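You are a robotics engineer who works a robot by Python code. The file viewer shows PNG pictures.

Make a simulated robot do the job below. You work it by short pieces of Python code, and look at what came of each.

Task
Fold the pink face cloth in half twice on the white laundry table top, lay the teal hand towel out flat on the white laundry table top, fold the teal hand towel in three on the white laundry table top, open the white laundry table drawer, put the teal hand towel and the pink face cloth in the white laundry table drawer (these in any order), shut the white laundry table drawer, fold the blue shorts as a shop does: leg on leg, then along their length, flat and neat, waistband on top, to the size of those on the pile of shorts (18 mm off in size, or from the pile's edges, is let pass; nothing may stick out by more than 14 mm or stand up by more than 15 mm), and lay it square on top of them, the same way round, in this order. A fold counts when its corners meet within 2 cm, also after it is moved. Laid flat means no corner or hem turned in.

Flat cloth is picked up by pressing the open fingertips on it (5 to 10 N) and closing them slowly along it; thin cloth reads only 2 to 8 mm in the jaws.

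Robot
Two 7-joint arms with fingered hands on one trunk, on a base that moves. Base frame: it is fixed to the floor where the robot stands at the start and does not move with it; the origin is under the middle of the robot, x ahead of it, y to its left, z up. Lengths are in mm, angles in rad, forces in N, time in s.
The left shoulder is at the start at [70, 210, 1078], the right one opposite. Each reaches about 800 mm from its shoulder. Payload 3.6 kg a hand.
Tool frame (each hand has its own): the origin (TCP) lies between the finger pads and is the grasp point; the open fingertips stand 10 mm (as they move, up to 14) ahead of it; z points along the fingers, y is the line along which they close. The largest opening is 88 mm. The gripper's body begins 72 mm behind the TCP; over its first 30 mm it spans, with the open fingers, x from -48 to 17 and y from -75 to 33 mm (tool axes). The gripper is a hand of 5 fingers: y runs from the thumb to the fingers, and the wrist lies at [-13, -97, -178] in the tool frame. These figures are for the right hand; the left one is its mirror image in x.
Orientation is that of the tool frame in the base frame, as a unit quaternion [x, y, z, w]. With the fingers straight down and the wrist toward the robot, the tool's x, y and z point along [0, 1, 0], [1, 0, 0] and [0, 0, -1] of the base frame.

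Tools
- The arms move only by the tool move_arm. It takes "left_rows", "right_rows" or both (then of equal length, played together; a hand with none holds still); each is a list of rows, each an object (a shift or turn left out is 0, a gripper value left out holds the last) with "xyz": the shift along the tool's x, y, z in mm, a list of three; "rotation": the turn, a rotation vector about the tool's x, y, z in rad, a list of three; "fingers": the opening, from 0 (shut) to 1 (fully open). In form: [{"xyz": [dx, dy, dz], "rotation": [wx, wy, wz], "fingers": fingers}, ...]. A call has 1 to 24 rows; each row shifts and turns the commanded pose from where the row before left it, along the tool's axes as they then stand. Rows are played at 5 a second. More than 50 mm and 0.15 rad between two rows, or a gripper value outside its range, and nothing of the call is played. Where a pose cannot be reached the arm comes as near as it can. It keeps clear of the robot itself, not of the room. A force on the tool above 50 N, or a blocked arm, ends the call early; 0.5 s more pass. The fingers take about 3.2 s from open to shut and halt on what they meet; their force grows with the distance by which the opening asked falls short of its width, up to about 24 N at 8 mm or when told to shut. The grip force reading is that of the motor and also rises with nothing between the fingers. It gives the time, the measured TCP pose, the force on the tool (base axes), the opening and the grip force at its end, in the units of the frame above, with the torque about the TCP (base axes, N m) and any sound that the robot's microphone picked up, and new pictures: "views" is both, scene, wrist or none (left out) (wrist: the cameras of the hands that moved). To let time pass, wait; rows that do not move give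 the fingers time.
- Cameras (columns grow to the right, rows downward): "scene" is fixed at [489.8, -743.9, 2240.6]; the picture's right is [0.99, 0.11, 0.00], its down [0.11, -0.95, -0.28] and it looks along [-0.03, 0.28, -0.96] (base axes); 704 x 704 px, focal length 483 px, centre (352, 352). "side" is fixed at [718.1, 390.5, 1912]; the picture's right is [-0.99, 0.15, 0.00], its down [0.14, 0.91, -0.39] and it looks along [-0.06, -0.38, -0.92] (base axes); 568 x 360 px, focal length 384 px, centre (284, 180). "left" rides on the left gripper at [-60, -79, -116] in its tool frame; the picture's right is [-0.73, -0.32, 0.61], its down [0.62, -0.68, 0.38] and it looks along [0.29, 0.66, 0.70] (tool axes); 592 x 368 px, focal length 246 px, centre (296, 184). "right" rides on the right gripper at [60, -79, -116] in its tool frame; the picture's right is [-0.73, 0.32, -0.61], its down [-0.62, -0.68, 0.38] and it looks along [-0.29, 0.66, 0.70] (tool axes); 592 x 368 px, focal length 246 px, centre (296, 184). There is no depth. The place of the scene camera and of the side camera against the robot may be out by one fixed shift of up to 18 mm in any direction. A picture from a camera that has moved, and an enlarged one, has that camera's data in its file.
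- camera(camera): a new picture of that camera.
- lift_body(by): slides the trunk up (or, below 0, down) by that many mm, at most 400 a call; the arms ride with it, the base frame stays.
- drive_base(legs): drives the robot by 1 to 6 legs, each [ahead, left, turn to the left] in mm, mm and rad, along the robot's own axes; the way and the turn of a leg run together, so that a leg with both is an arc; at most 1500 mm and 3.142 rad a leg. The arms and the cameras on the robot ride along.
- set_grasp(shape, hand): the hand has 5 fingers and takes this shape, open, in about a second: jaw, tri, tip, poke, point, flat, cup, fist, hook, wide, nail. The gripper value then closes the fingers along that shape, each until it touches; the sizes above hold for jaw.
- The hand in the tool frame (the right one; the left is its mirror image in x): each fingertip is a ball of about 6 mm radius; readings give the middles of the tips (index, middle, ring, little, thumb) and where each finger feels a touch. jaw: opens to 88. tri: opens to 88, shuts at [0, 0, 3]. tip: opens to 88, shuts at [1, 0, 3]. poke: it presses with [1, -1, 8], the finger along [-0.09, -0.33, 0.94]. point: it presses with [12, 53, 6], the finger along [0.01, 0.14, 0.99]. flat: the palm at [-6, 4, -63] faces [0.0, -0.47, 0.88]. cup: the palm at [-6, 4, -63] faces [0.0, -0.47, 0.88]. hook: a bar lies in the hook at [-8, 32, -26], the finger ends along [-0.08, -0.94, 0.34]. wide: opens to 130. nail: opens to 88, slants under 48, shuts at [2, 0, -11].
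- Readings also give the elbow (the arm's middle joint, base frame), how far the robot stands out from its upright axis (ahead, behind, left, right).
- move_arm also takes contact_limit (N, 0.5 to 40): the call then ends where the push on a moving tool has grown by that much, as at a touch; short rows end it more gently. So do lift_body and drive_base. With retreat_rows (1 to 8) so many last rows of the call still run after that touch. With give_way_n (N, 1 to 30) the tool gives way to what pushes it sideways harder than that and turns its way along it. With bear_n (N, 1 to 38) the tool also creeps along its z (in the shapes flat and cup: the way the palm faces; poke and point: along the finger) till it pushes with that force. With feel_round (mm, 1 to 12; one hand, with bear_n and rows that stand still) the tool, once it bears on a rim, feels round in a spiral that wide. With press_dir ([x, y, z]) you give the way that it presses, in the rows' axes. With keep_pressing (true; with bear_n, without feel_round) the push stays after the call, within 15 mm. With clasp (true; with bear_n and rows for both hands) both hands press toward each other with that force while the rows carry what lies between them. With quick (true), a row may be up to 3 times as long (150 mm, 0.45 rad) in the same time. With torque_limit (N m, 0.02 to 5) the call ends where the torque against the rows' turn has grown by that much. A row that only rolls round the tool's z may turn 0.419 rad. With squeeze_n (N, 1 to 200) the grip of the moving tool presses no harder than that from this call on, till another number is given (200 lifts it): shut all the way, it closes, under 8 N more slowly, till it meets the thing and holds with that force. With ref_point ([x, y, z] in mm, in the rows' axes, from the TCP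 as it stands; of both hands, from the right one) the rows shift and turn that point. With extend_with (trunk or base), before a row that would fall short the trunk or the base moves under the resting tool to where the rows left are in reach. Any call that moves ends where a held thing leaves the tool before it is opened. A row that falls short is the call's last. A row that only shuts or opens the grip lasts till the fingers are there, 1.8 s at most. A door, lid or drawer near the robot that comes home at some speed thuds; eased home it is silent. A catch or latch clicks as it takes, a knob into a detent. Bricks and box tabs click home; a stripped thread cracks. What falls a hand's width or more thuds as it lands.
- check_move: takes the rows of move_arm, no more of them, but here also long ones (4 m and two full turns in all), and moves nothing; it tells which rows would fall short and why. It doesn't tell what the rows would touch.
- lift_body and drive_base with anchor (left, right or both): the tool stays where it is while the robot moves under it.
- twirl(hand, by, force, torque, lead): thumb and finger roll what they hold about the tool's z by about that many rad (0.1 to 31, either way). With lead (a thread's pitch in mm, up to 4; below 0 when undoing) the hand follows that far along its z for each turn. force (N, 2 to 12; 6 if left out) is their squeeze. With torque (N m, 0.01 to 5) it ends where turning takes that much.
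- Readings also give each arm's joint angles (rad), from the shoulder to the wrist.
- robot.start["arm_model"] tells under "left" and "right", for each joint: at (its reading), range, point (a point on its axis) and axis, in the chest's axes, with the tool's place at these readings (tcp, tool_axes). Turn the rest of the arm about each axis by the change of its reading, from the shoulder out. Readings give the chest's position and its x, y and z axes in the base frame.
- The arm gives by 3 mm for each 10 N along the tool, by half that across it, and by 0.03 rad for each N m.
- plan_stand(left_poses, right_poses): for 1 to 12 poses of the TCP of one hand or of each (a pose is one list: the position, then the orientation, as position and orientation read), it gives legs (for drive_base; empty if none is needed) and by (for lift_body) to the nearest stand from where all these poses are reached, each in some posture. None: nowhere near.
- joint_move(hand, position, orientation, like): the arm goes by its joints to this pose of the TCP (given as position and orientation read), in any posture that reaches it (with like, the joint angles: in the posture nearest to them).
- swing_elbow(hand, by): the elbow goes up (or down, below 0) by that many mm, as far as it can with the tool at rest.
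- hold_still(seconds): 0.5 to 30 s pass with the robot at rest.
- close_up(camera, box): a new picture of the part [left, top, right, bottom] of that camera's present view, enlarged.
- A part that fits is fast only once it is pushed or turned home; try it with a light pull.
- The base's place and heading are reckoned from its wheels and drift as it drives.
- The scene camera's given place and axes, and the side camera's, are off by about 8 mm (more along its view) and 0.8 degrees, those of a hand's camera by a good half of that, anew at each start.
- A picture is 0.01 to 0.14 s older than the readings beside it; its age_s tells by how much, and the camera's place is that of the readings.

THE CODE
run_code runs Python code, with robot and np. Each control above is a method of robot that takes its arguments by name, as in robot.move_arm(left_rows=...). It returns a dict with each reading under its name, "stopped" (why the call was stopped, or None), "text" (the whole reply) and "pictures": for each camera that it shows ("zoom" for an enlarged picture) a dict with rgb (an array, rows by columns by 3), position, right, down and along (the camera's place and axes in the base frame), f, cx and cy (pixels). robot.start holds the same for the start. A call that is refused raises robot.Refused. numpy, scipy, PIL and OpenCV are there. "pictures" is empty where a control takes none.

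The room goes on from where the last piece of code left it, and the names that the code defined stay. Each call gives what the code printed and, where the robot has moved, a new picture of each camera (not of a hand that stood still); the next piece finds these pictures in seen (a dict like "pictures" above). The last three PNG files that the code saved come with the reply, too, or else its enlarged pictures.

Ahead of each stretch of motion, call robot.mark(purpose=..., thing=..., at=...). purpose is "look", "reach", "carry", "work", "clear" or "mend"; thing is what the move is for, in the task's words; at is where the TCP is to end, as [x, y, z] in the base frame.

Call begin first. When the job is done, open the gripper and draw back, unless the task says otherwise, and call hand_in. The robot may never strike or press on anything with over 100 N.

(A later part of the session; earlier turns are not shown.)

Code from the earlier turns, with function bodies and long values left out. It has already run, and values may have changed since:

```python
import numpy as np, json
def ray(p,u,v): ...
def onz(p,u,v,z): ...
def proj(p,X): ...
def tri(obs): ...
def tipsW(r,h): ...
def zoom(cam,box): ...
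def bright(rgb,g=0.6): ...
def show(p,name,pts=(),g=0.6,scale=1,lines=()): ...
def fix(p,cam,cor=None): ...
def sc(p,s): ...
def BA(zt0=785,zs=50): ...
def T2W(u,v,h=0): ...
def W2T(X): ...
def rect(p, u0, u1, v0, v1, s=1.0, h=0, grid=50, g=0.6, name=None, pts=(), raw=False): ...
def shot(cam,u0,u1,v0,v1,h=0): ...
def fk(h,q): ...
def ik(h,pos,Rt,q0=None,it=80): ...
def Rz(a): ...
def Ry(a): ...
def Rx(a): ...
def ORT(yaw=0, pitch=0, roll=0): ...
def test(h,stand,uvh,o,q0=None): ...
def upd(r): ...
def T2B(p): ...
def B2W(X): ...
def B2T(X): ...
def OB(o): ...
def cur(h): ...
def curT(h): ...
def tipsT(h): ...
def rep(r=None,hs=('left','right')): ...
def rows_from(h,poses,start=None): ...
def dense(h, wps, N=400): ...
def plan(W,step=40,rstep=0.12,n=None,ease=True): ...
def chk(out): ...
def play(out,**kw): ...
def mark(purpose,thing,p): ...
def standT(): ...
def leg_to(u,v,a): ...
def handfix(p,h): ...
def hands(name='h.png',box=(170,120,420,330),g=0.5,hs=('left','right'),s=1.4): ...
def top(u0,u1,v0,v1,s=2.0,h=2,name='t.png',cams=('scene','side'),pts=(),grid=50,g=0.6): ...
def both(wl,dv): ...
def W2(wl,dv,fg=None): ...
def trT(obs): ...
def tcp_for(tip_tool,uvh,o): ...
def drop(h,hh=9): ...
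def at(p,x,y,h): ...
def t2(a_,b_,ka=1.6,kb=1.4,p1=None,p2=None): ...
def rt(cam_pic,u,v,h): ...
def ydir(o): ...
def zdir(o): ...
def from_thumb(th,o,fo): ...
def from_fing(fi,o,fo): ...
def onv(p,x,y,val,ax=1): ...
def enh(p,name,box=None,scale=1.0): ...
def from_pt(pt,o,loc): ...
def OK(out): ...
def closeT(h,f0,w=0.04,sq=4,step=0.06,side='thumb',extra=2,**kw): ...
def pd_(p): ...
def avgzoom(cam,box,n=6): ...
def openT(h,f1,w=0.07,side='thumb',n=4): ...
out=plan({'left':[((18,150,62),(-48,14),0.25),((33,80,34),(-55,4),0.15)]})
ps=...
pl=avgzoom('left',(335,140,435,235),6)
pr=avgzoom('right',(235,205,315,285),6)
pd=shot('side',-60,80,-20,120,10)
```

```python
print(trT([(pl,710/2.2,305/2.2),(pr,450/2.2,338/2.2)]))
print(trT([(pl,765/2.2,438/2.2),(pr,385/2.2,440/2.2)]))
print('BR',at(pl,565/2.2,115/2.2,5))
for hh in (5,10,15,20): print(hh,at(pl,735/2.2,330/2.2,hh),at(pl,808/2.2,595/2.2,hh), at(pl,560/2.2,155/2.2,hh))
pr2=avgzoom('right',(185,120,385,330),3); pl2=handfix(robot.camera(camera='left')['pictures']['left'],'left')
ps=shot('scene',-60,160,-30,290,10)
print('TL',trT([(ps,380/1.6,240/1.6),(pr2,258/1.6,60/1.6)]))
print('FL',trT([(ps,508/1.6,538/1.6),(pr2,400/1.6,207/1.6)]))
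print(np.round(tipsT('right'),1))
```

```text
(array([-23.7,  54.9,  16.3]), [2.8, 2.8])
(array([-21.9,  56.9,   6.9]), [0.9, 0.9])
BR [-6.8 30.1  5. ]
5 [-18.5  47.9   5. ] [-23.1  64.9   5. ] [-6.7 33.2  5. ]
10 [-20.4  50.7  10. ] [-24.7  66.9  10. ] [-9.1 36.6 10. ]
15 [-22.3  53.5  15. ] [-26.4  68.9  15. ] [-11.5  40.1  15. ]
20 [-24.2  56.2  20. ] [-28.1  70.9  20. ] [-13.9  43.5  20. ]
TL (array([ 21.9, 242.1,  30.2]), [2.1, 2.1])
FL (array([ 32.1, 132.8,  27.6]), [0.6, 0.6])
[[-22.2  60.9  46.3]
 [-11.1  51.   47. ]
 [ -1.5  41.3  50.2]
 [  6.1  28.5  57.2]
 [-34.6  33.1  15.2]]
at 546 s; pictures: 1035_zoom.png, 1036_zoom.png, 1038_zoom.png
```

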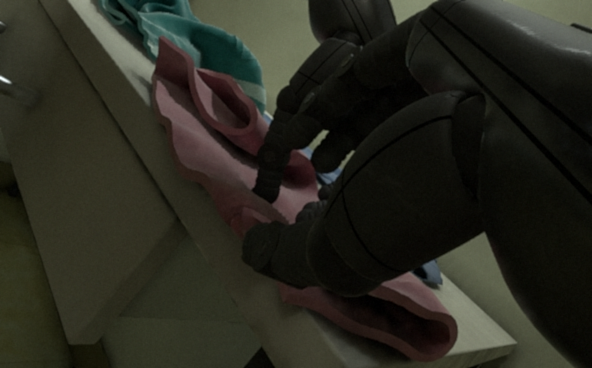

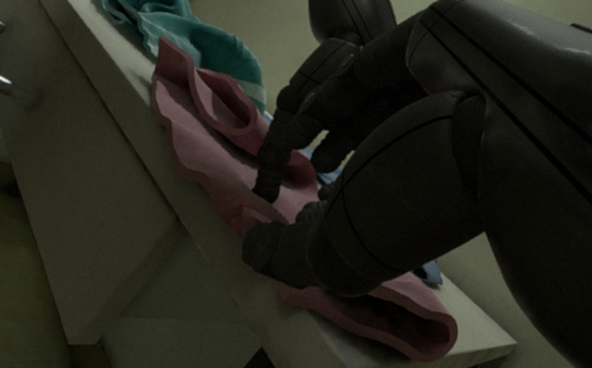

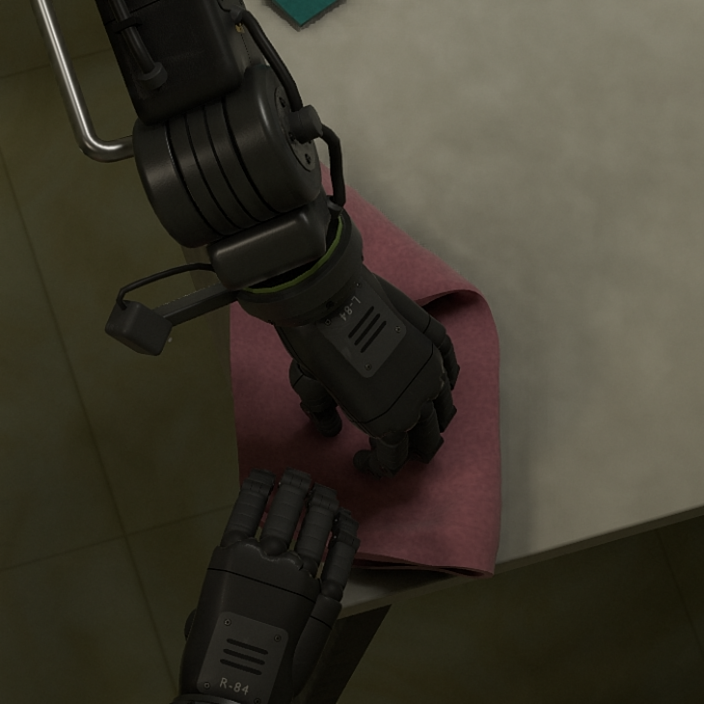

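```python
o=(45,50)
W=[(from_thumb((-33,40,-3),(50,49),0.25),(50,49),0.25),(from_thumb((-18,58,0),o,0.25),o,0.25)]
out=plan({'right':W},step=15)
if OK(out):
    mark('mend','pink face cloth',W[-1][0])
    r=play(out,contact_limit=6); rep(r,('right',)); print(r['stopped'])
    if not r['stopped']:
        r=closeT('right',0.25,w=0.05,sq=4,side='thumb'); rep(r)
        print(np.round(tipsT('right'),1))
    pl=avgzoom('left',(250,60,480,280),3); show(pl,'l.png',scale=1.6)
    pr=avgzoom('right',(185,120,385,330),3); show(pr,'r.png',scale=1.6)
```

```text
5 rows: every row is in reach
right fingertips at the last pose, as now bent (base frame): [[635.0, -238.0, 809.0], [648.0, -245.0, 809.0], [660.0, -252.0, 812.0], [669.0, -263.0, 819.0], [629.0, -267.0, 777.0]]
right T [-11.8  64.4  15.1] o [44.6 49.9  0.2] F [0.5, -0.6, -1.9] w 21.3 g 0.1 q [-0.04  0.97 -0.58  2.15  0.74  0.04 -0.  ]
t 548.8 chest z 1074.5
None
left T [34.7 78.6 15.4] o [-55.    4.1   0.2] F [-0.3, 1.1, 7.6] w 9.9 g 0.6 q [ 1.48  0.31 -1.81  1.76  0.92 -0.76  0.81]
right T [-15.3  60.8   8.3] o [44.7 49.9  0.1] F [0.1, 0.3, -0.9] w 16.5 g 3.8 q [-0.05  0.98 -0.6   2.14  0.73  0.08 -0.  ]
t 550.7 chest z 1074.5
[[-11.6  70.9  16.3]
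 [ -0.1  61.8  17.4]
 [  5.1  48.6  14.9]
 [ 10.3  35.1  23.9]
 [-20.   56.8   0.3]]
at 551 s; pictures: scene, right, left, side, l.png, r.png
```

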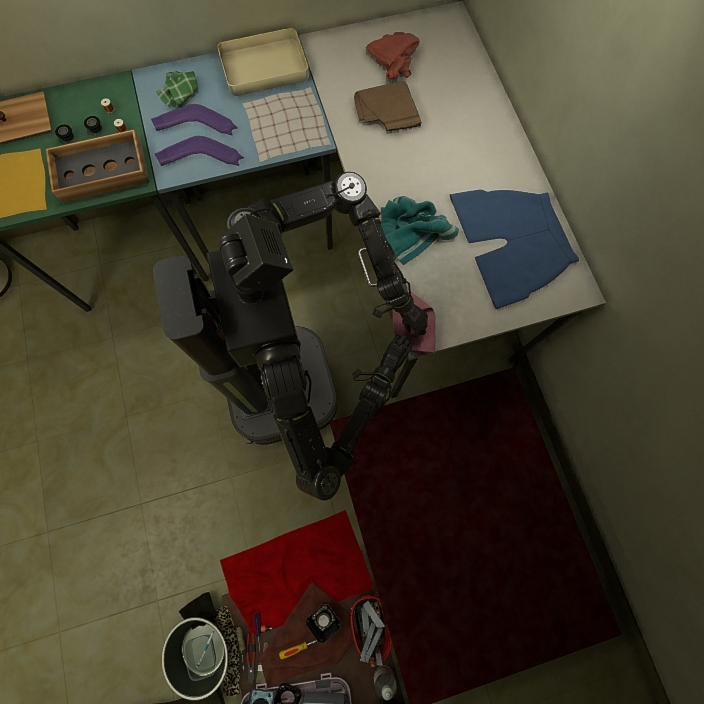

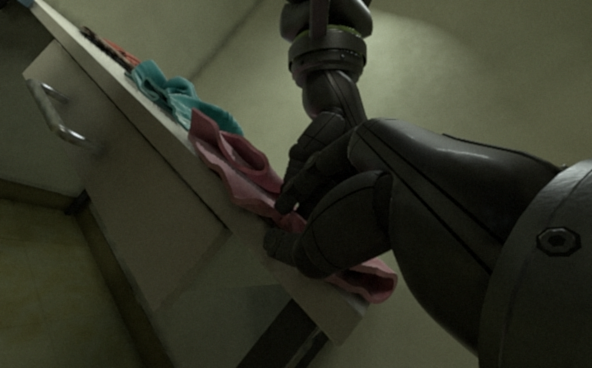

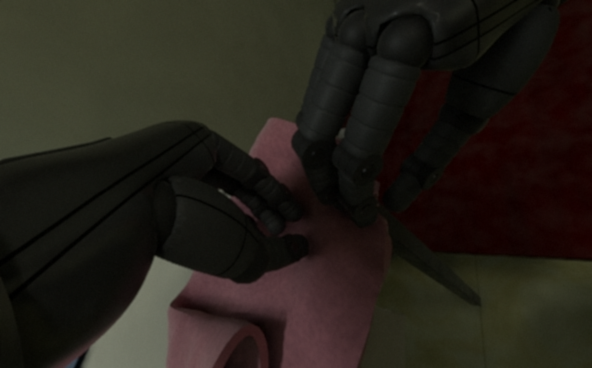

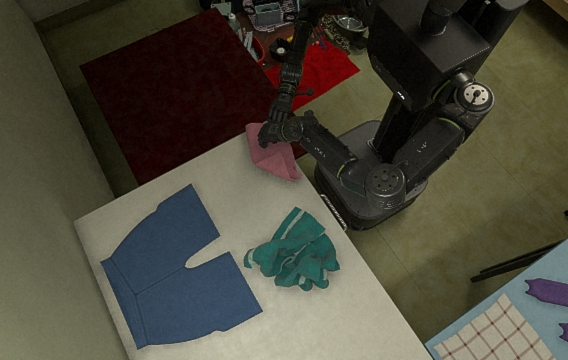

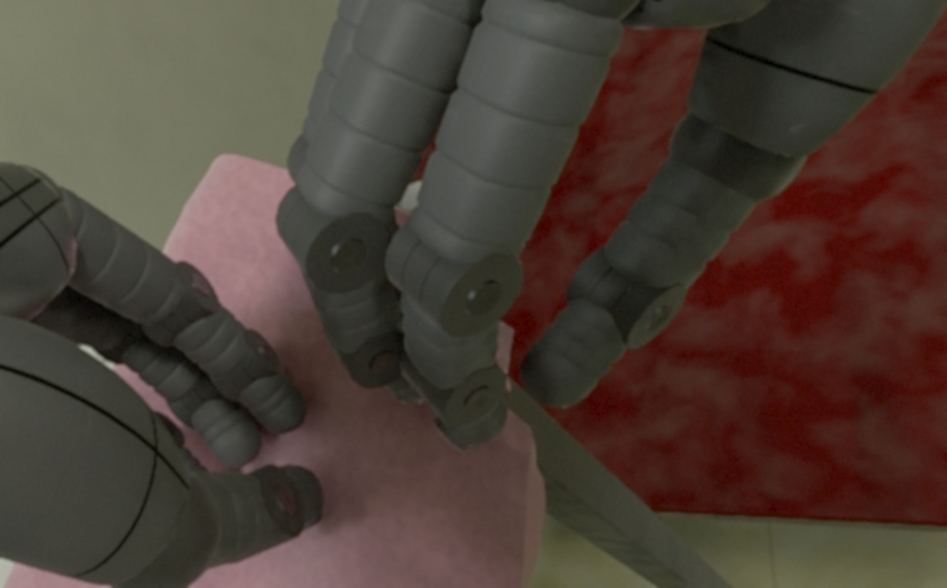

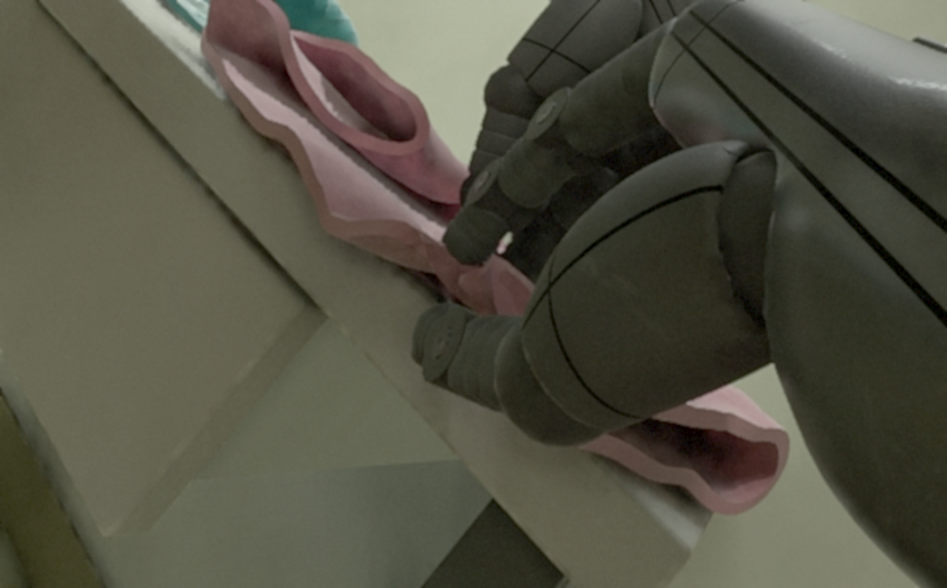

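```python
print(r['text'])
pl=avgzoom('left',(335,150,425,240),6); show(pl,'l.png',scale=1.8,g=0.45)
pr=avgzoom('right',(245,185,335,275),6); show(pr,'r.png',scale=1.8,g=0.45)
```

```text
time: 550.7
left_position: [670.4, -226.1, 795.4]
left_orientation: [0.875, 0.483, 0.019, 0.03]
left_force: [-0.3, 1.1, 7.6]
left_mean force: [-0.29, 0.97, 7.52]
left_still pressing with: 7
left_ft_torque: [-0.02, 0.02, -0.02]
left_gripper_width: 9.9
left_grasp_force: 0.6
left_shape: jaw
left_fingertips: [[-4.7, 10.7, 2.9], [9.6, 11.8, 2.4], [23.6, 6.4, -0.1], [36.7, 6.9, -9.7], [0.7, -9.2, 2.8]]
left_joint angles: [1.48, 0.312, -1.808, 1.765, 0.915, -0.756, 0.812]
left_elbow: [429.0, 80.0, 1041.0]
right_position: [631.2, -261.8, 788.3]
right_orientation: [0.177, 0.889, 0.414, 0.082]
right_force: [0.1, 0.3, -0.9]
right_mean force: [0.44, 0.44, -1.17]
right_ft_torque: [0.12, -0.07, 0.02]
right_gripper_width: 16.5
right_grasp_force: 3.8
right_shape: jaw
right_fingertips: [[4.6, 12.4, 2.3], [-10.0, 14.4, 2.9], [-23.0, 8.8, 0.2], [-36.2, 12.0, -10.0], [0.5, -10.1, 0.4]]
right_joint angles: [-0.051, 0.981, -0.597, 2.136, 0.731, 0.077, -0.005]
right_elbow: [438.0, -706.0, 889.0]
right joints allow a turn about the tool's z of: [0.873, -4.363]
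trunk travel left (down, up): [-611.0, 329.0]
robot x, y, heading: [188.3, -313.8, 0.384]
stands out: [530.0, 270.0, 340.0, 540.0]
chest position: [191.5, -314.9, 1074.5]
chest axes: [[0.9282, 0.3721, -0.0016], [-0.3721, 0.9282, 0.0008], [0.0018, -0.0001, 1.0]]
stops so far: 1
at 551 s; pictures: l.png, r.png
```

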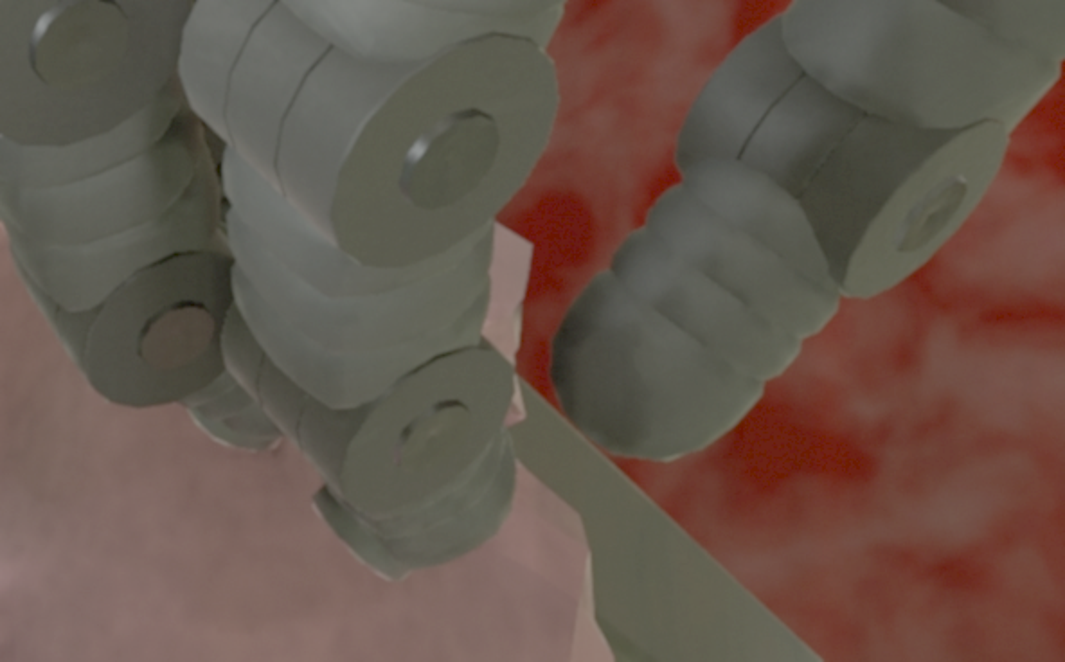

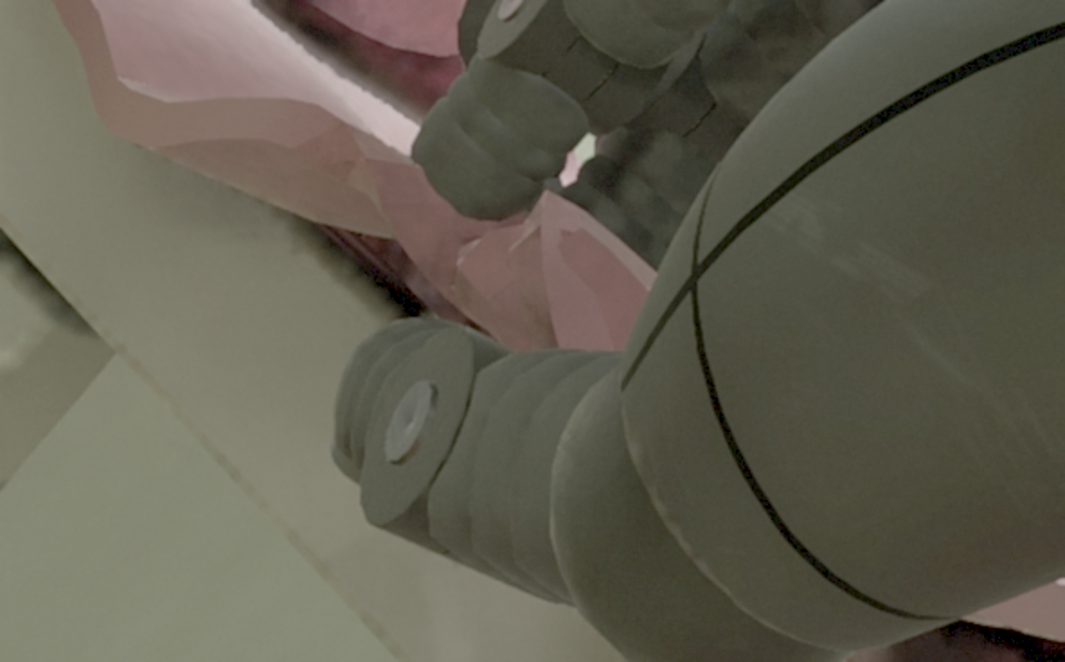

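```python
r=upd(robot.move_arm(right_rows=[{'xyz':[0,2,1],'fingers':0},{'xyz':[0,2,0.5],'fingers':0},{'xyz':[0,2,0],'fingers':0},{'fingers':0},{'fingers':0},{'fingers':0}],squeeze_n=5)); rep(r)
print([l for l in r['text'].split('\n') if 'touch' in l or 'fingertips' in l])
pl=avgzoom('left',(335,150,425,240),4); show(pl,'l.png',scale=1.5,g=0.45)
pr=avgzoom('right',(245,185,335,275),4); show(pr,'r.png',scale=1.5,g=0.45)
```

```text
left T [34.7 78.6 15.4] o [-55.    4.1   0.2] F [-0.4, 0.8, 7.5] w 9.9 g 0.3 q [ 1.48  0.31 -1.81  1.76  0.92 -0.76  0.81]
right T [-12.   64.5  11.6] o [44.5 49.9  0.3] F [0.3, -0.5, -1.3] w 15.9 g 4.7 q [-0.04  0.96 -0.59  2.14  0.73  0.05 -0.  ]
t 552.0 chest z 1074.5
['left_fingertips: [[-4.7, 10.7, 2.9], [9.6, 11.8, 2.4], [23.6, 6.4, -0.1], [36.7, 6.9, -9.7], [0.7, -9.2, 2.8]]', 'right_fingertips: [[5.2, 12.3, 2.9], [-8.6, 14.1, 3.7], [-23.0, 8.8, 0.2], [-36.2, 12.0, -10.0], [3.1, -9.0, 1.4]]']
at 552 s; pictures: scene, right, side, l.png, r.png
```

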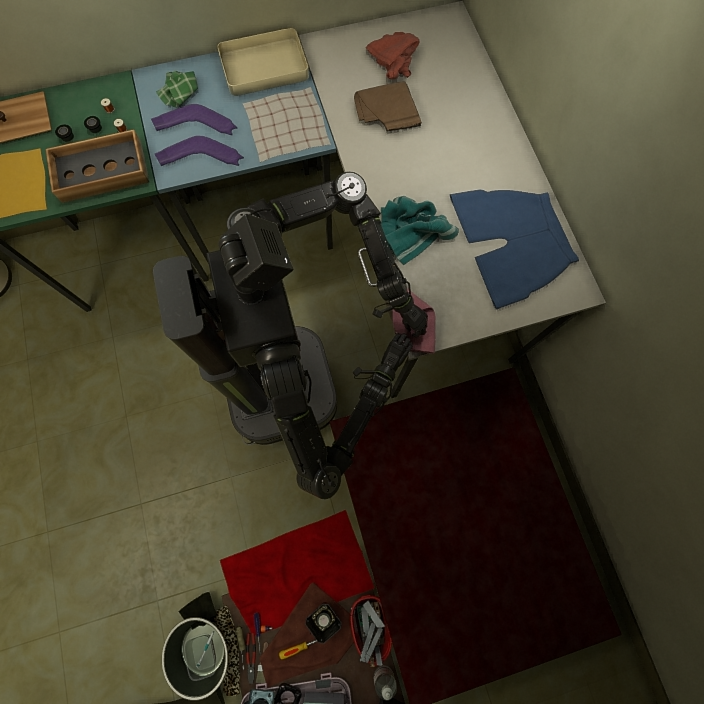

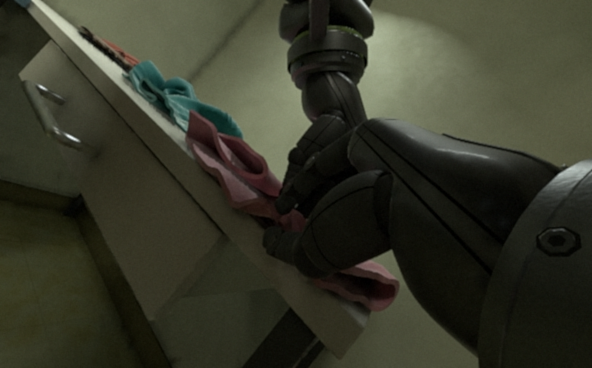

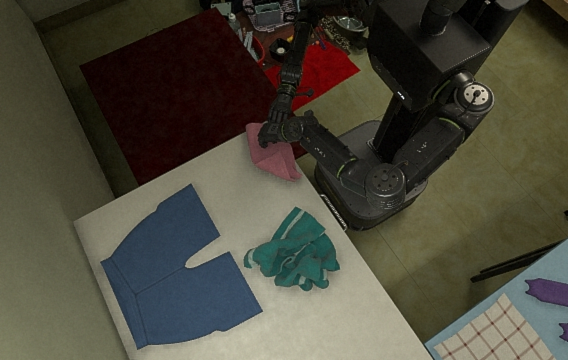

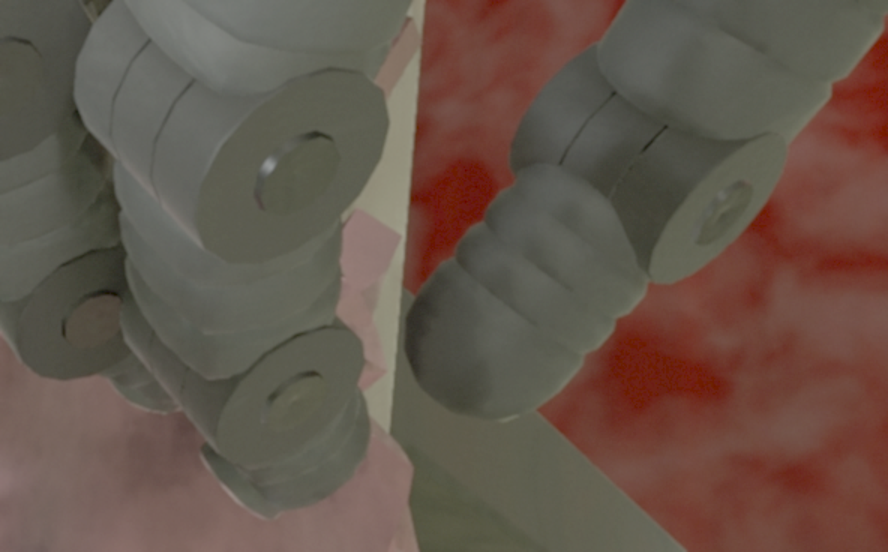

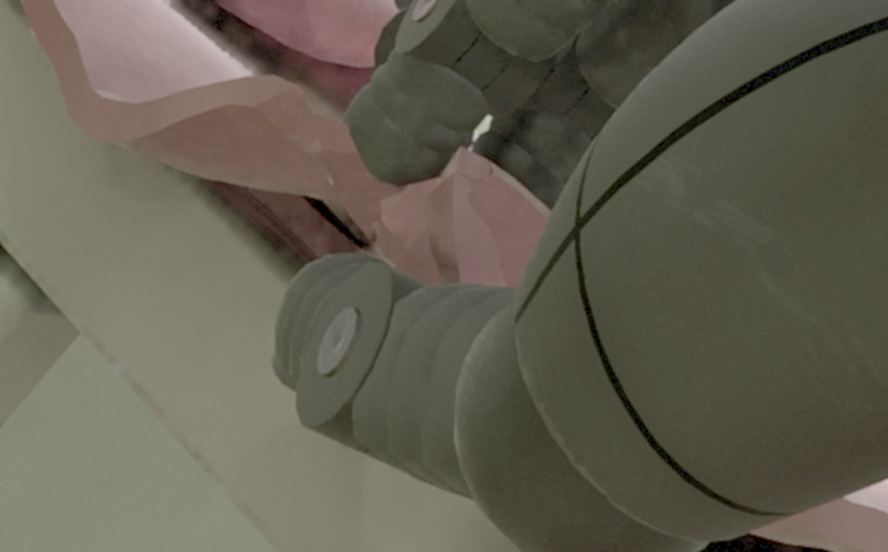

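```python
W=[((35,79,27),(-55,4),0.1),((48,122,24),(-55,4),0.1),((85,172,28),(-55,4),0.1),((122,214,42),(-55,6),0.1),((128,228,75),(-55,10),0.1),((40,285,85),(-55,10),0.35)]
out=plan({'left':W},step=22)
if OK(out):
    mark('mend','pink face cloth',W[-1][0])
    r=play(out); rep(r)
    top(-80,220,-20,340,2.2,5,'top.png')
    pl=handfix(robot.camera(camera='left')['pictures']['left'],'left'); show(pl,'l.png',scale=2)
    pr=avgzoom('right',(120,60,385,330),3); show(pr,'r.png',scale=1.6)
```

```text
19 rows: every row is in reach
left fingertips at the last pose, as now bent (base frame): [[601.0, -43.0, 861.0], [609.0, -32.0, 861.0], [612.0, -17.0, 863.0], [618.0, -5.0, 873.0], [586.0, -28.0, 858.0]]
STOPPED: stopped in row 4 (left hand): the held thing left the tool; the commanded pose is now the measured one
left T [ 46.2 117.2  21.5] o [-55.    4.    0.1] F [-0.3, 0.6, 1.0] w 9.3 g 0.0 q [ 1.5   0.43 -1.81  1.81  0.97 -0.72  0.72]
right T [-11.8  64.   11.7] o [44.5 49.9  0.3] F [0.5, -0.6, -1.5] w 15.9 g 5.4 q [-0.04  0.97 -0.59  2.14  0.73  0.05 -0.  ]
t 553.2 chest z 1074.5
at 554 s; pictures: scene, left, side, top.png, l.png, r.png
```

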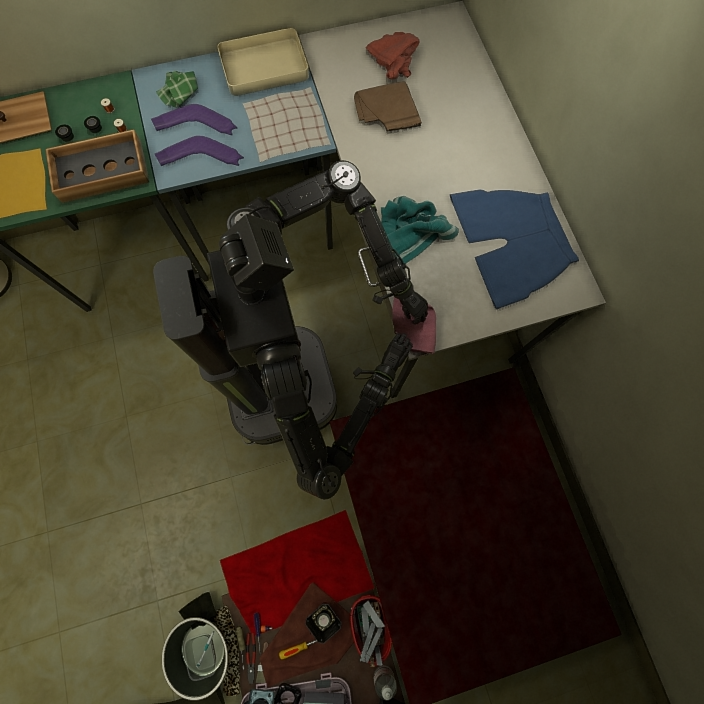

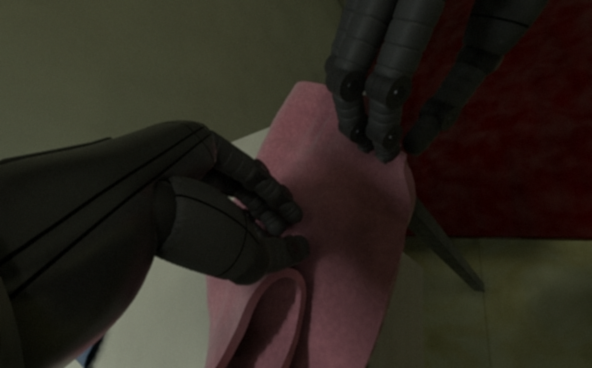

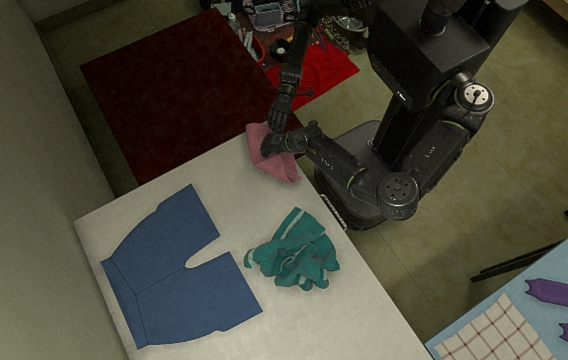

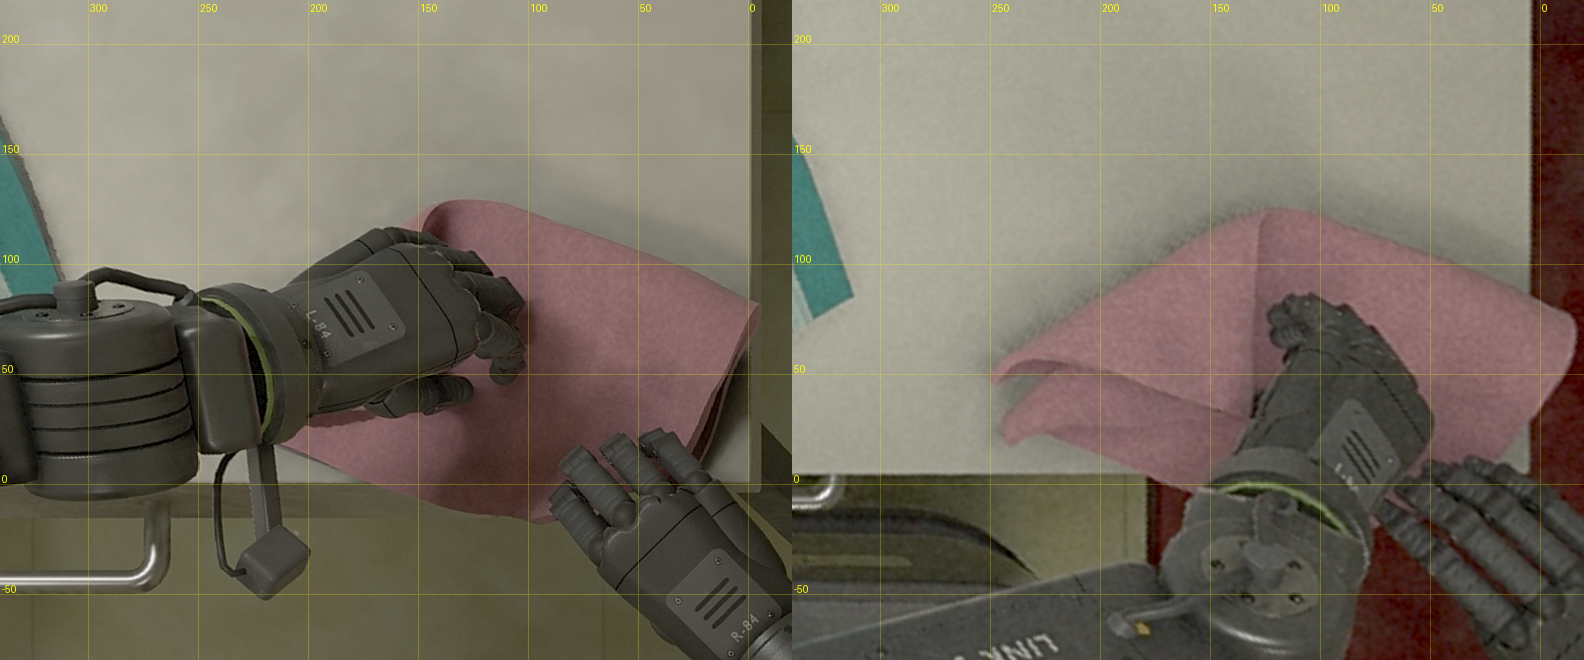

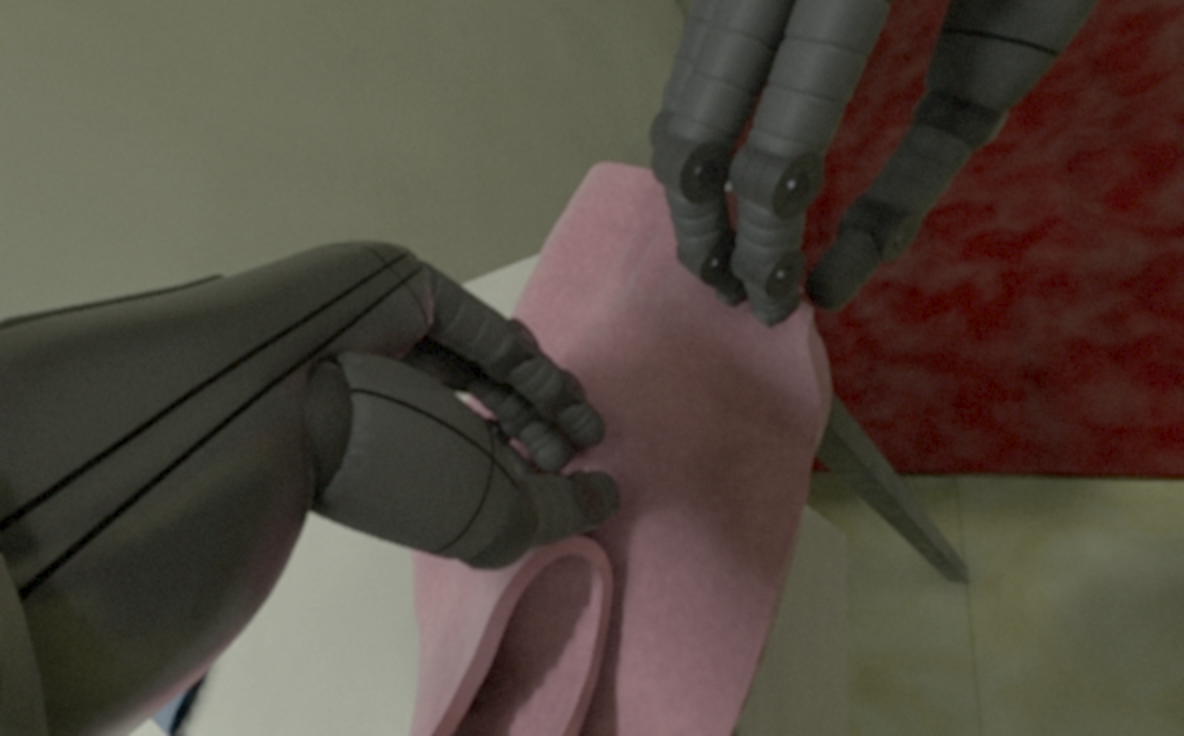

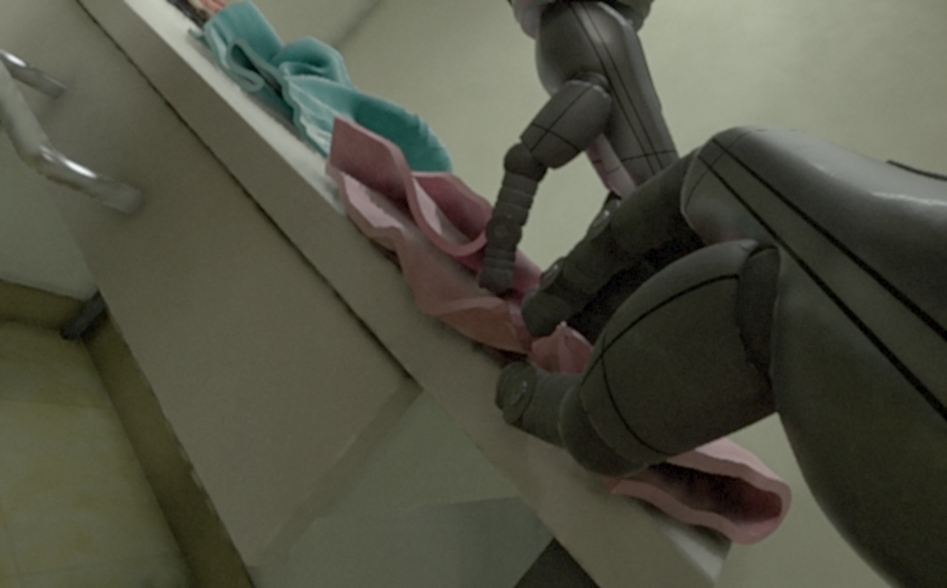

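```python
W=[((85,170,27),(-55,4),0.1),((122,214,42),(-55,6),0.1),((128,230,75),(-55,10),0.1),((40,290,85),(-55,10),0.35)]
out=plan({'left':W},step=22)
if OK(out):
    mark('mend','pink face cloth',W[-1][0])
    r=play(out); rep(r)
    top(-80,220,-20,340,2.2,5,'top.png')
    pl=handfix(robot.camera(camera='left')['pictures']['left'],'left'); show(pl,'l.png',scale=2)
    pr=avgzoom('right',(120,60,385,330),3); show(pr,'r.png',scale=1.6)
```

```text
16 rows: every row is in reach
left fingertips at the last pose, as now bent (base frame): [[599.0, -38.0, 862.0], [607.0, -27.0, 863.0], [614.0, -15.0, 867.0], [621.0, -4.0, 877.0], [585.0, -24.0, 861.0]]
left T [ 40.4 291.   84.8] o [-55.   10.    0.3] F [0.0, 1.0, -0.3] w 31.5 g 0.1 q [ 1.66  1.03 -1.84  2.1   1.34 -0.56  0.22]
right T [-11.8  64.7  11.7] o [44.7 49.8  0. ] F [0.8, 0.1, -1.1] w 15.9 g 4.6 q [-0.04  0.97 -0.59  2.14  0.73  0.05 -0.  ]
t 557.2 chest z 1074.4
at 557 s; pictures: scene, left, side, top.png, l.png, r.png
```

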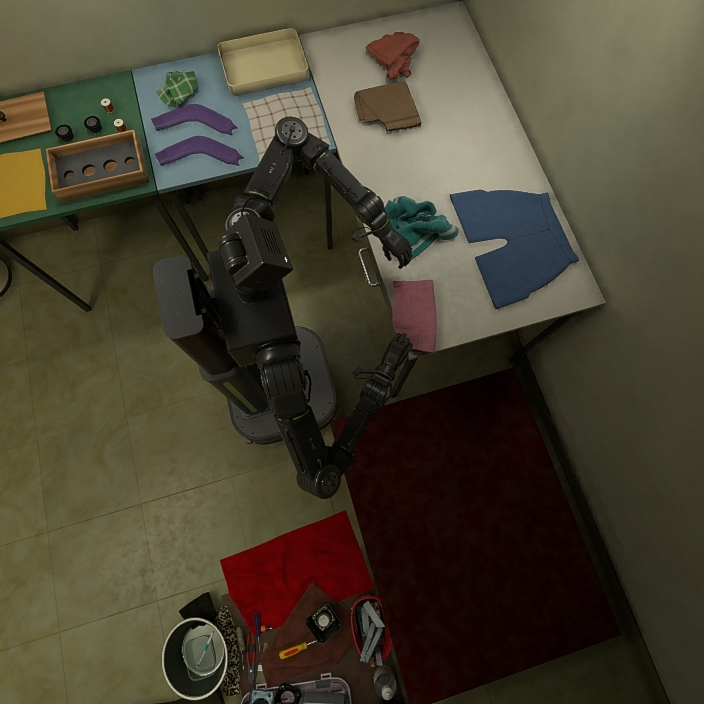

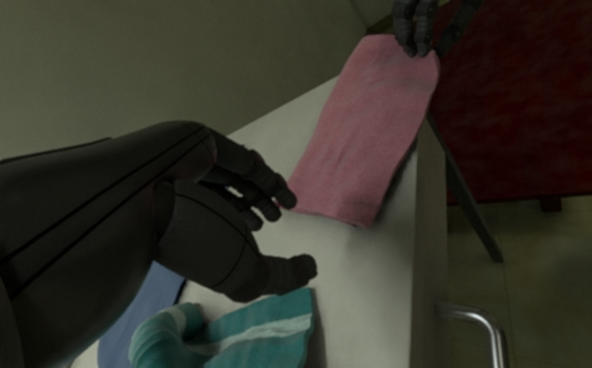

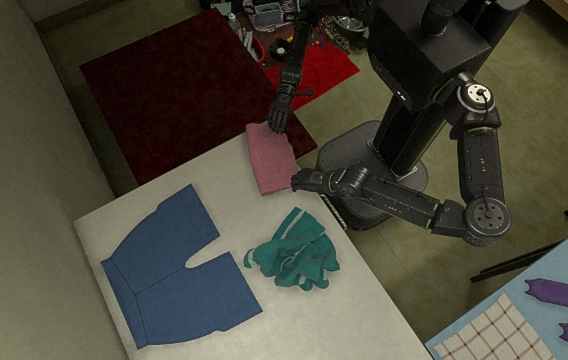

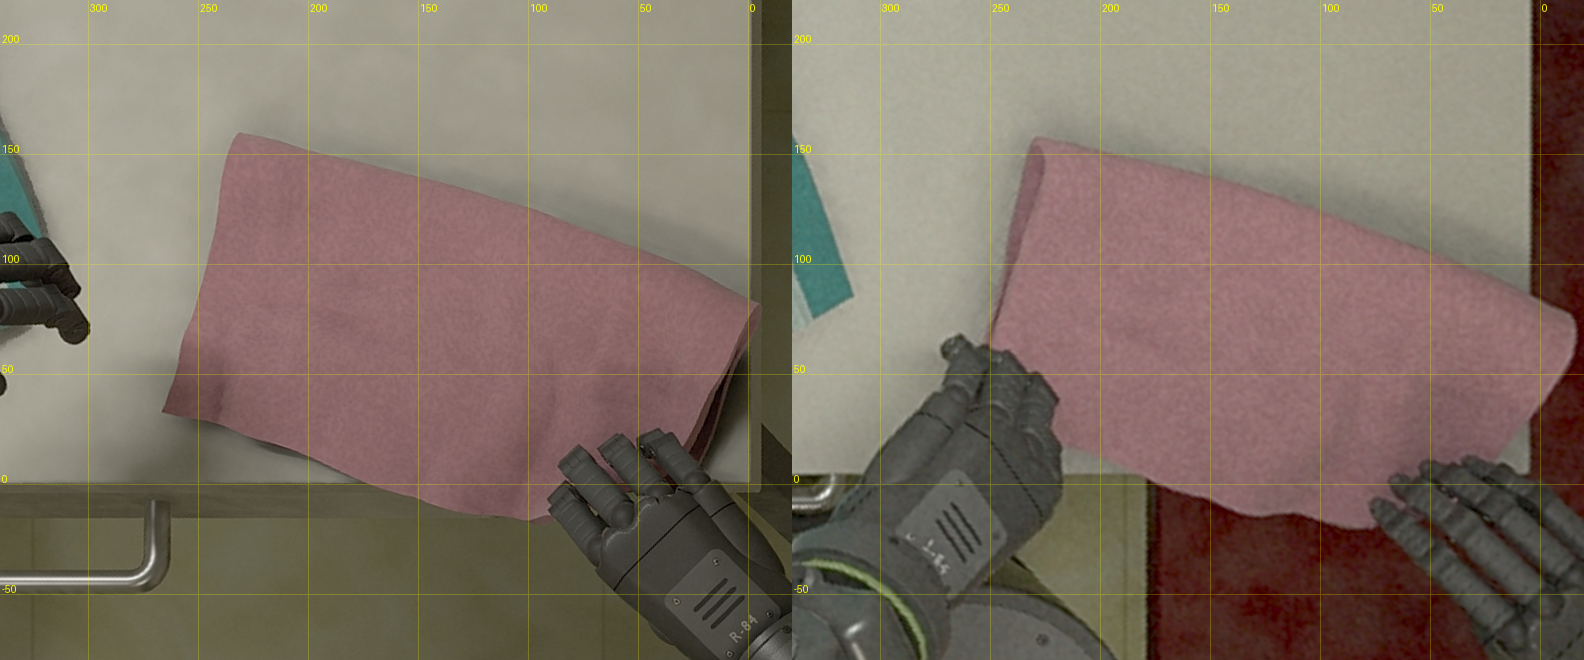

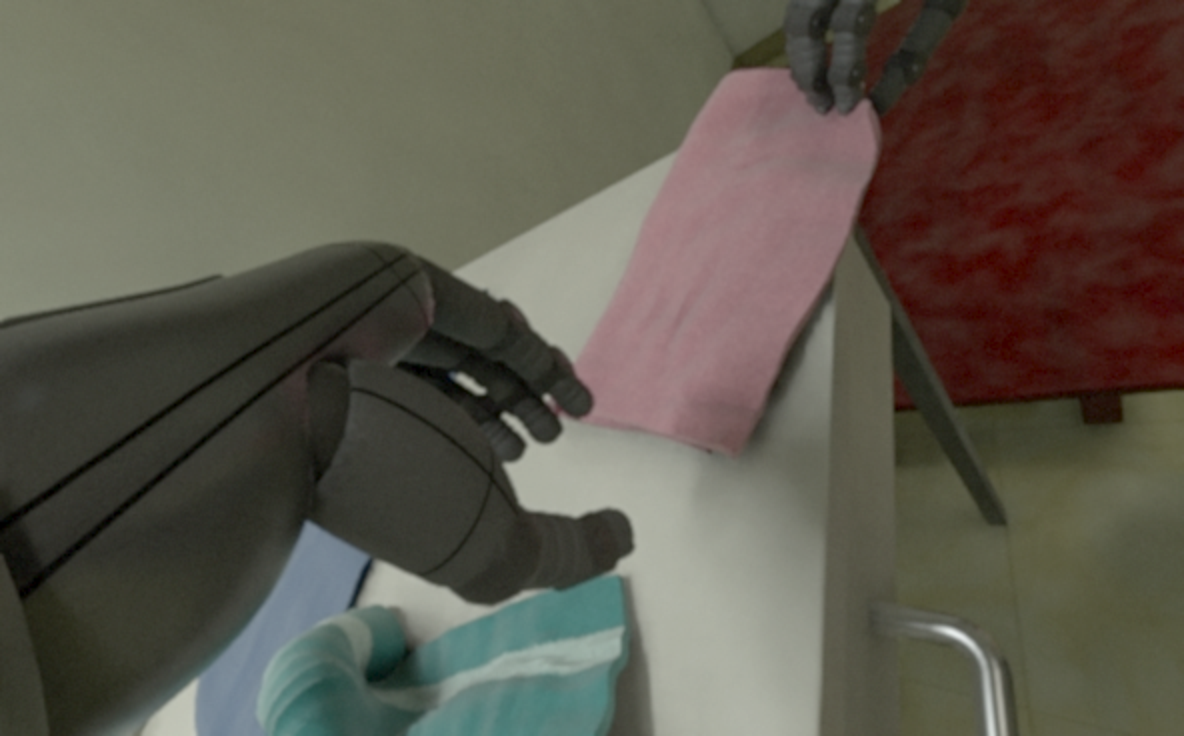

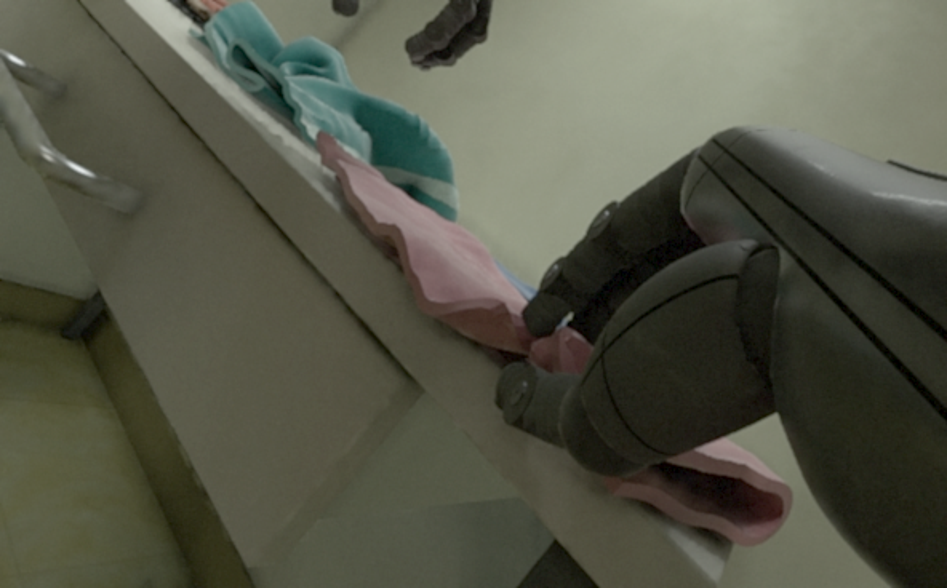

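```python
pl=avgzoom('left',(320,170,420,250),6); show(pl,'l.png',scale=2,g=0.5)
pr=avgzoom('right',(150,100,240,190),6); show(pr,'r.png',scale=2,g=0.5)
ps=shot('scene',-10,90,205,305,10); show(ps,'s.png',scale=1.2)
```

```text
at 557 s; pictures: l.png, r.png, s.png
```

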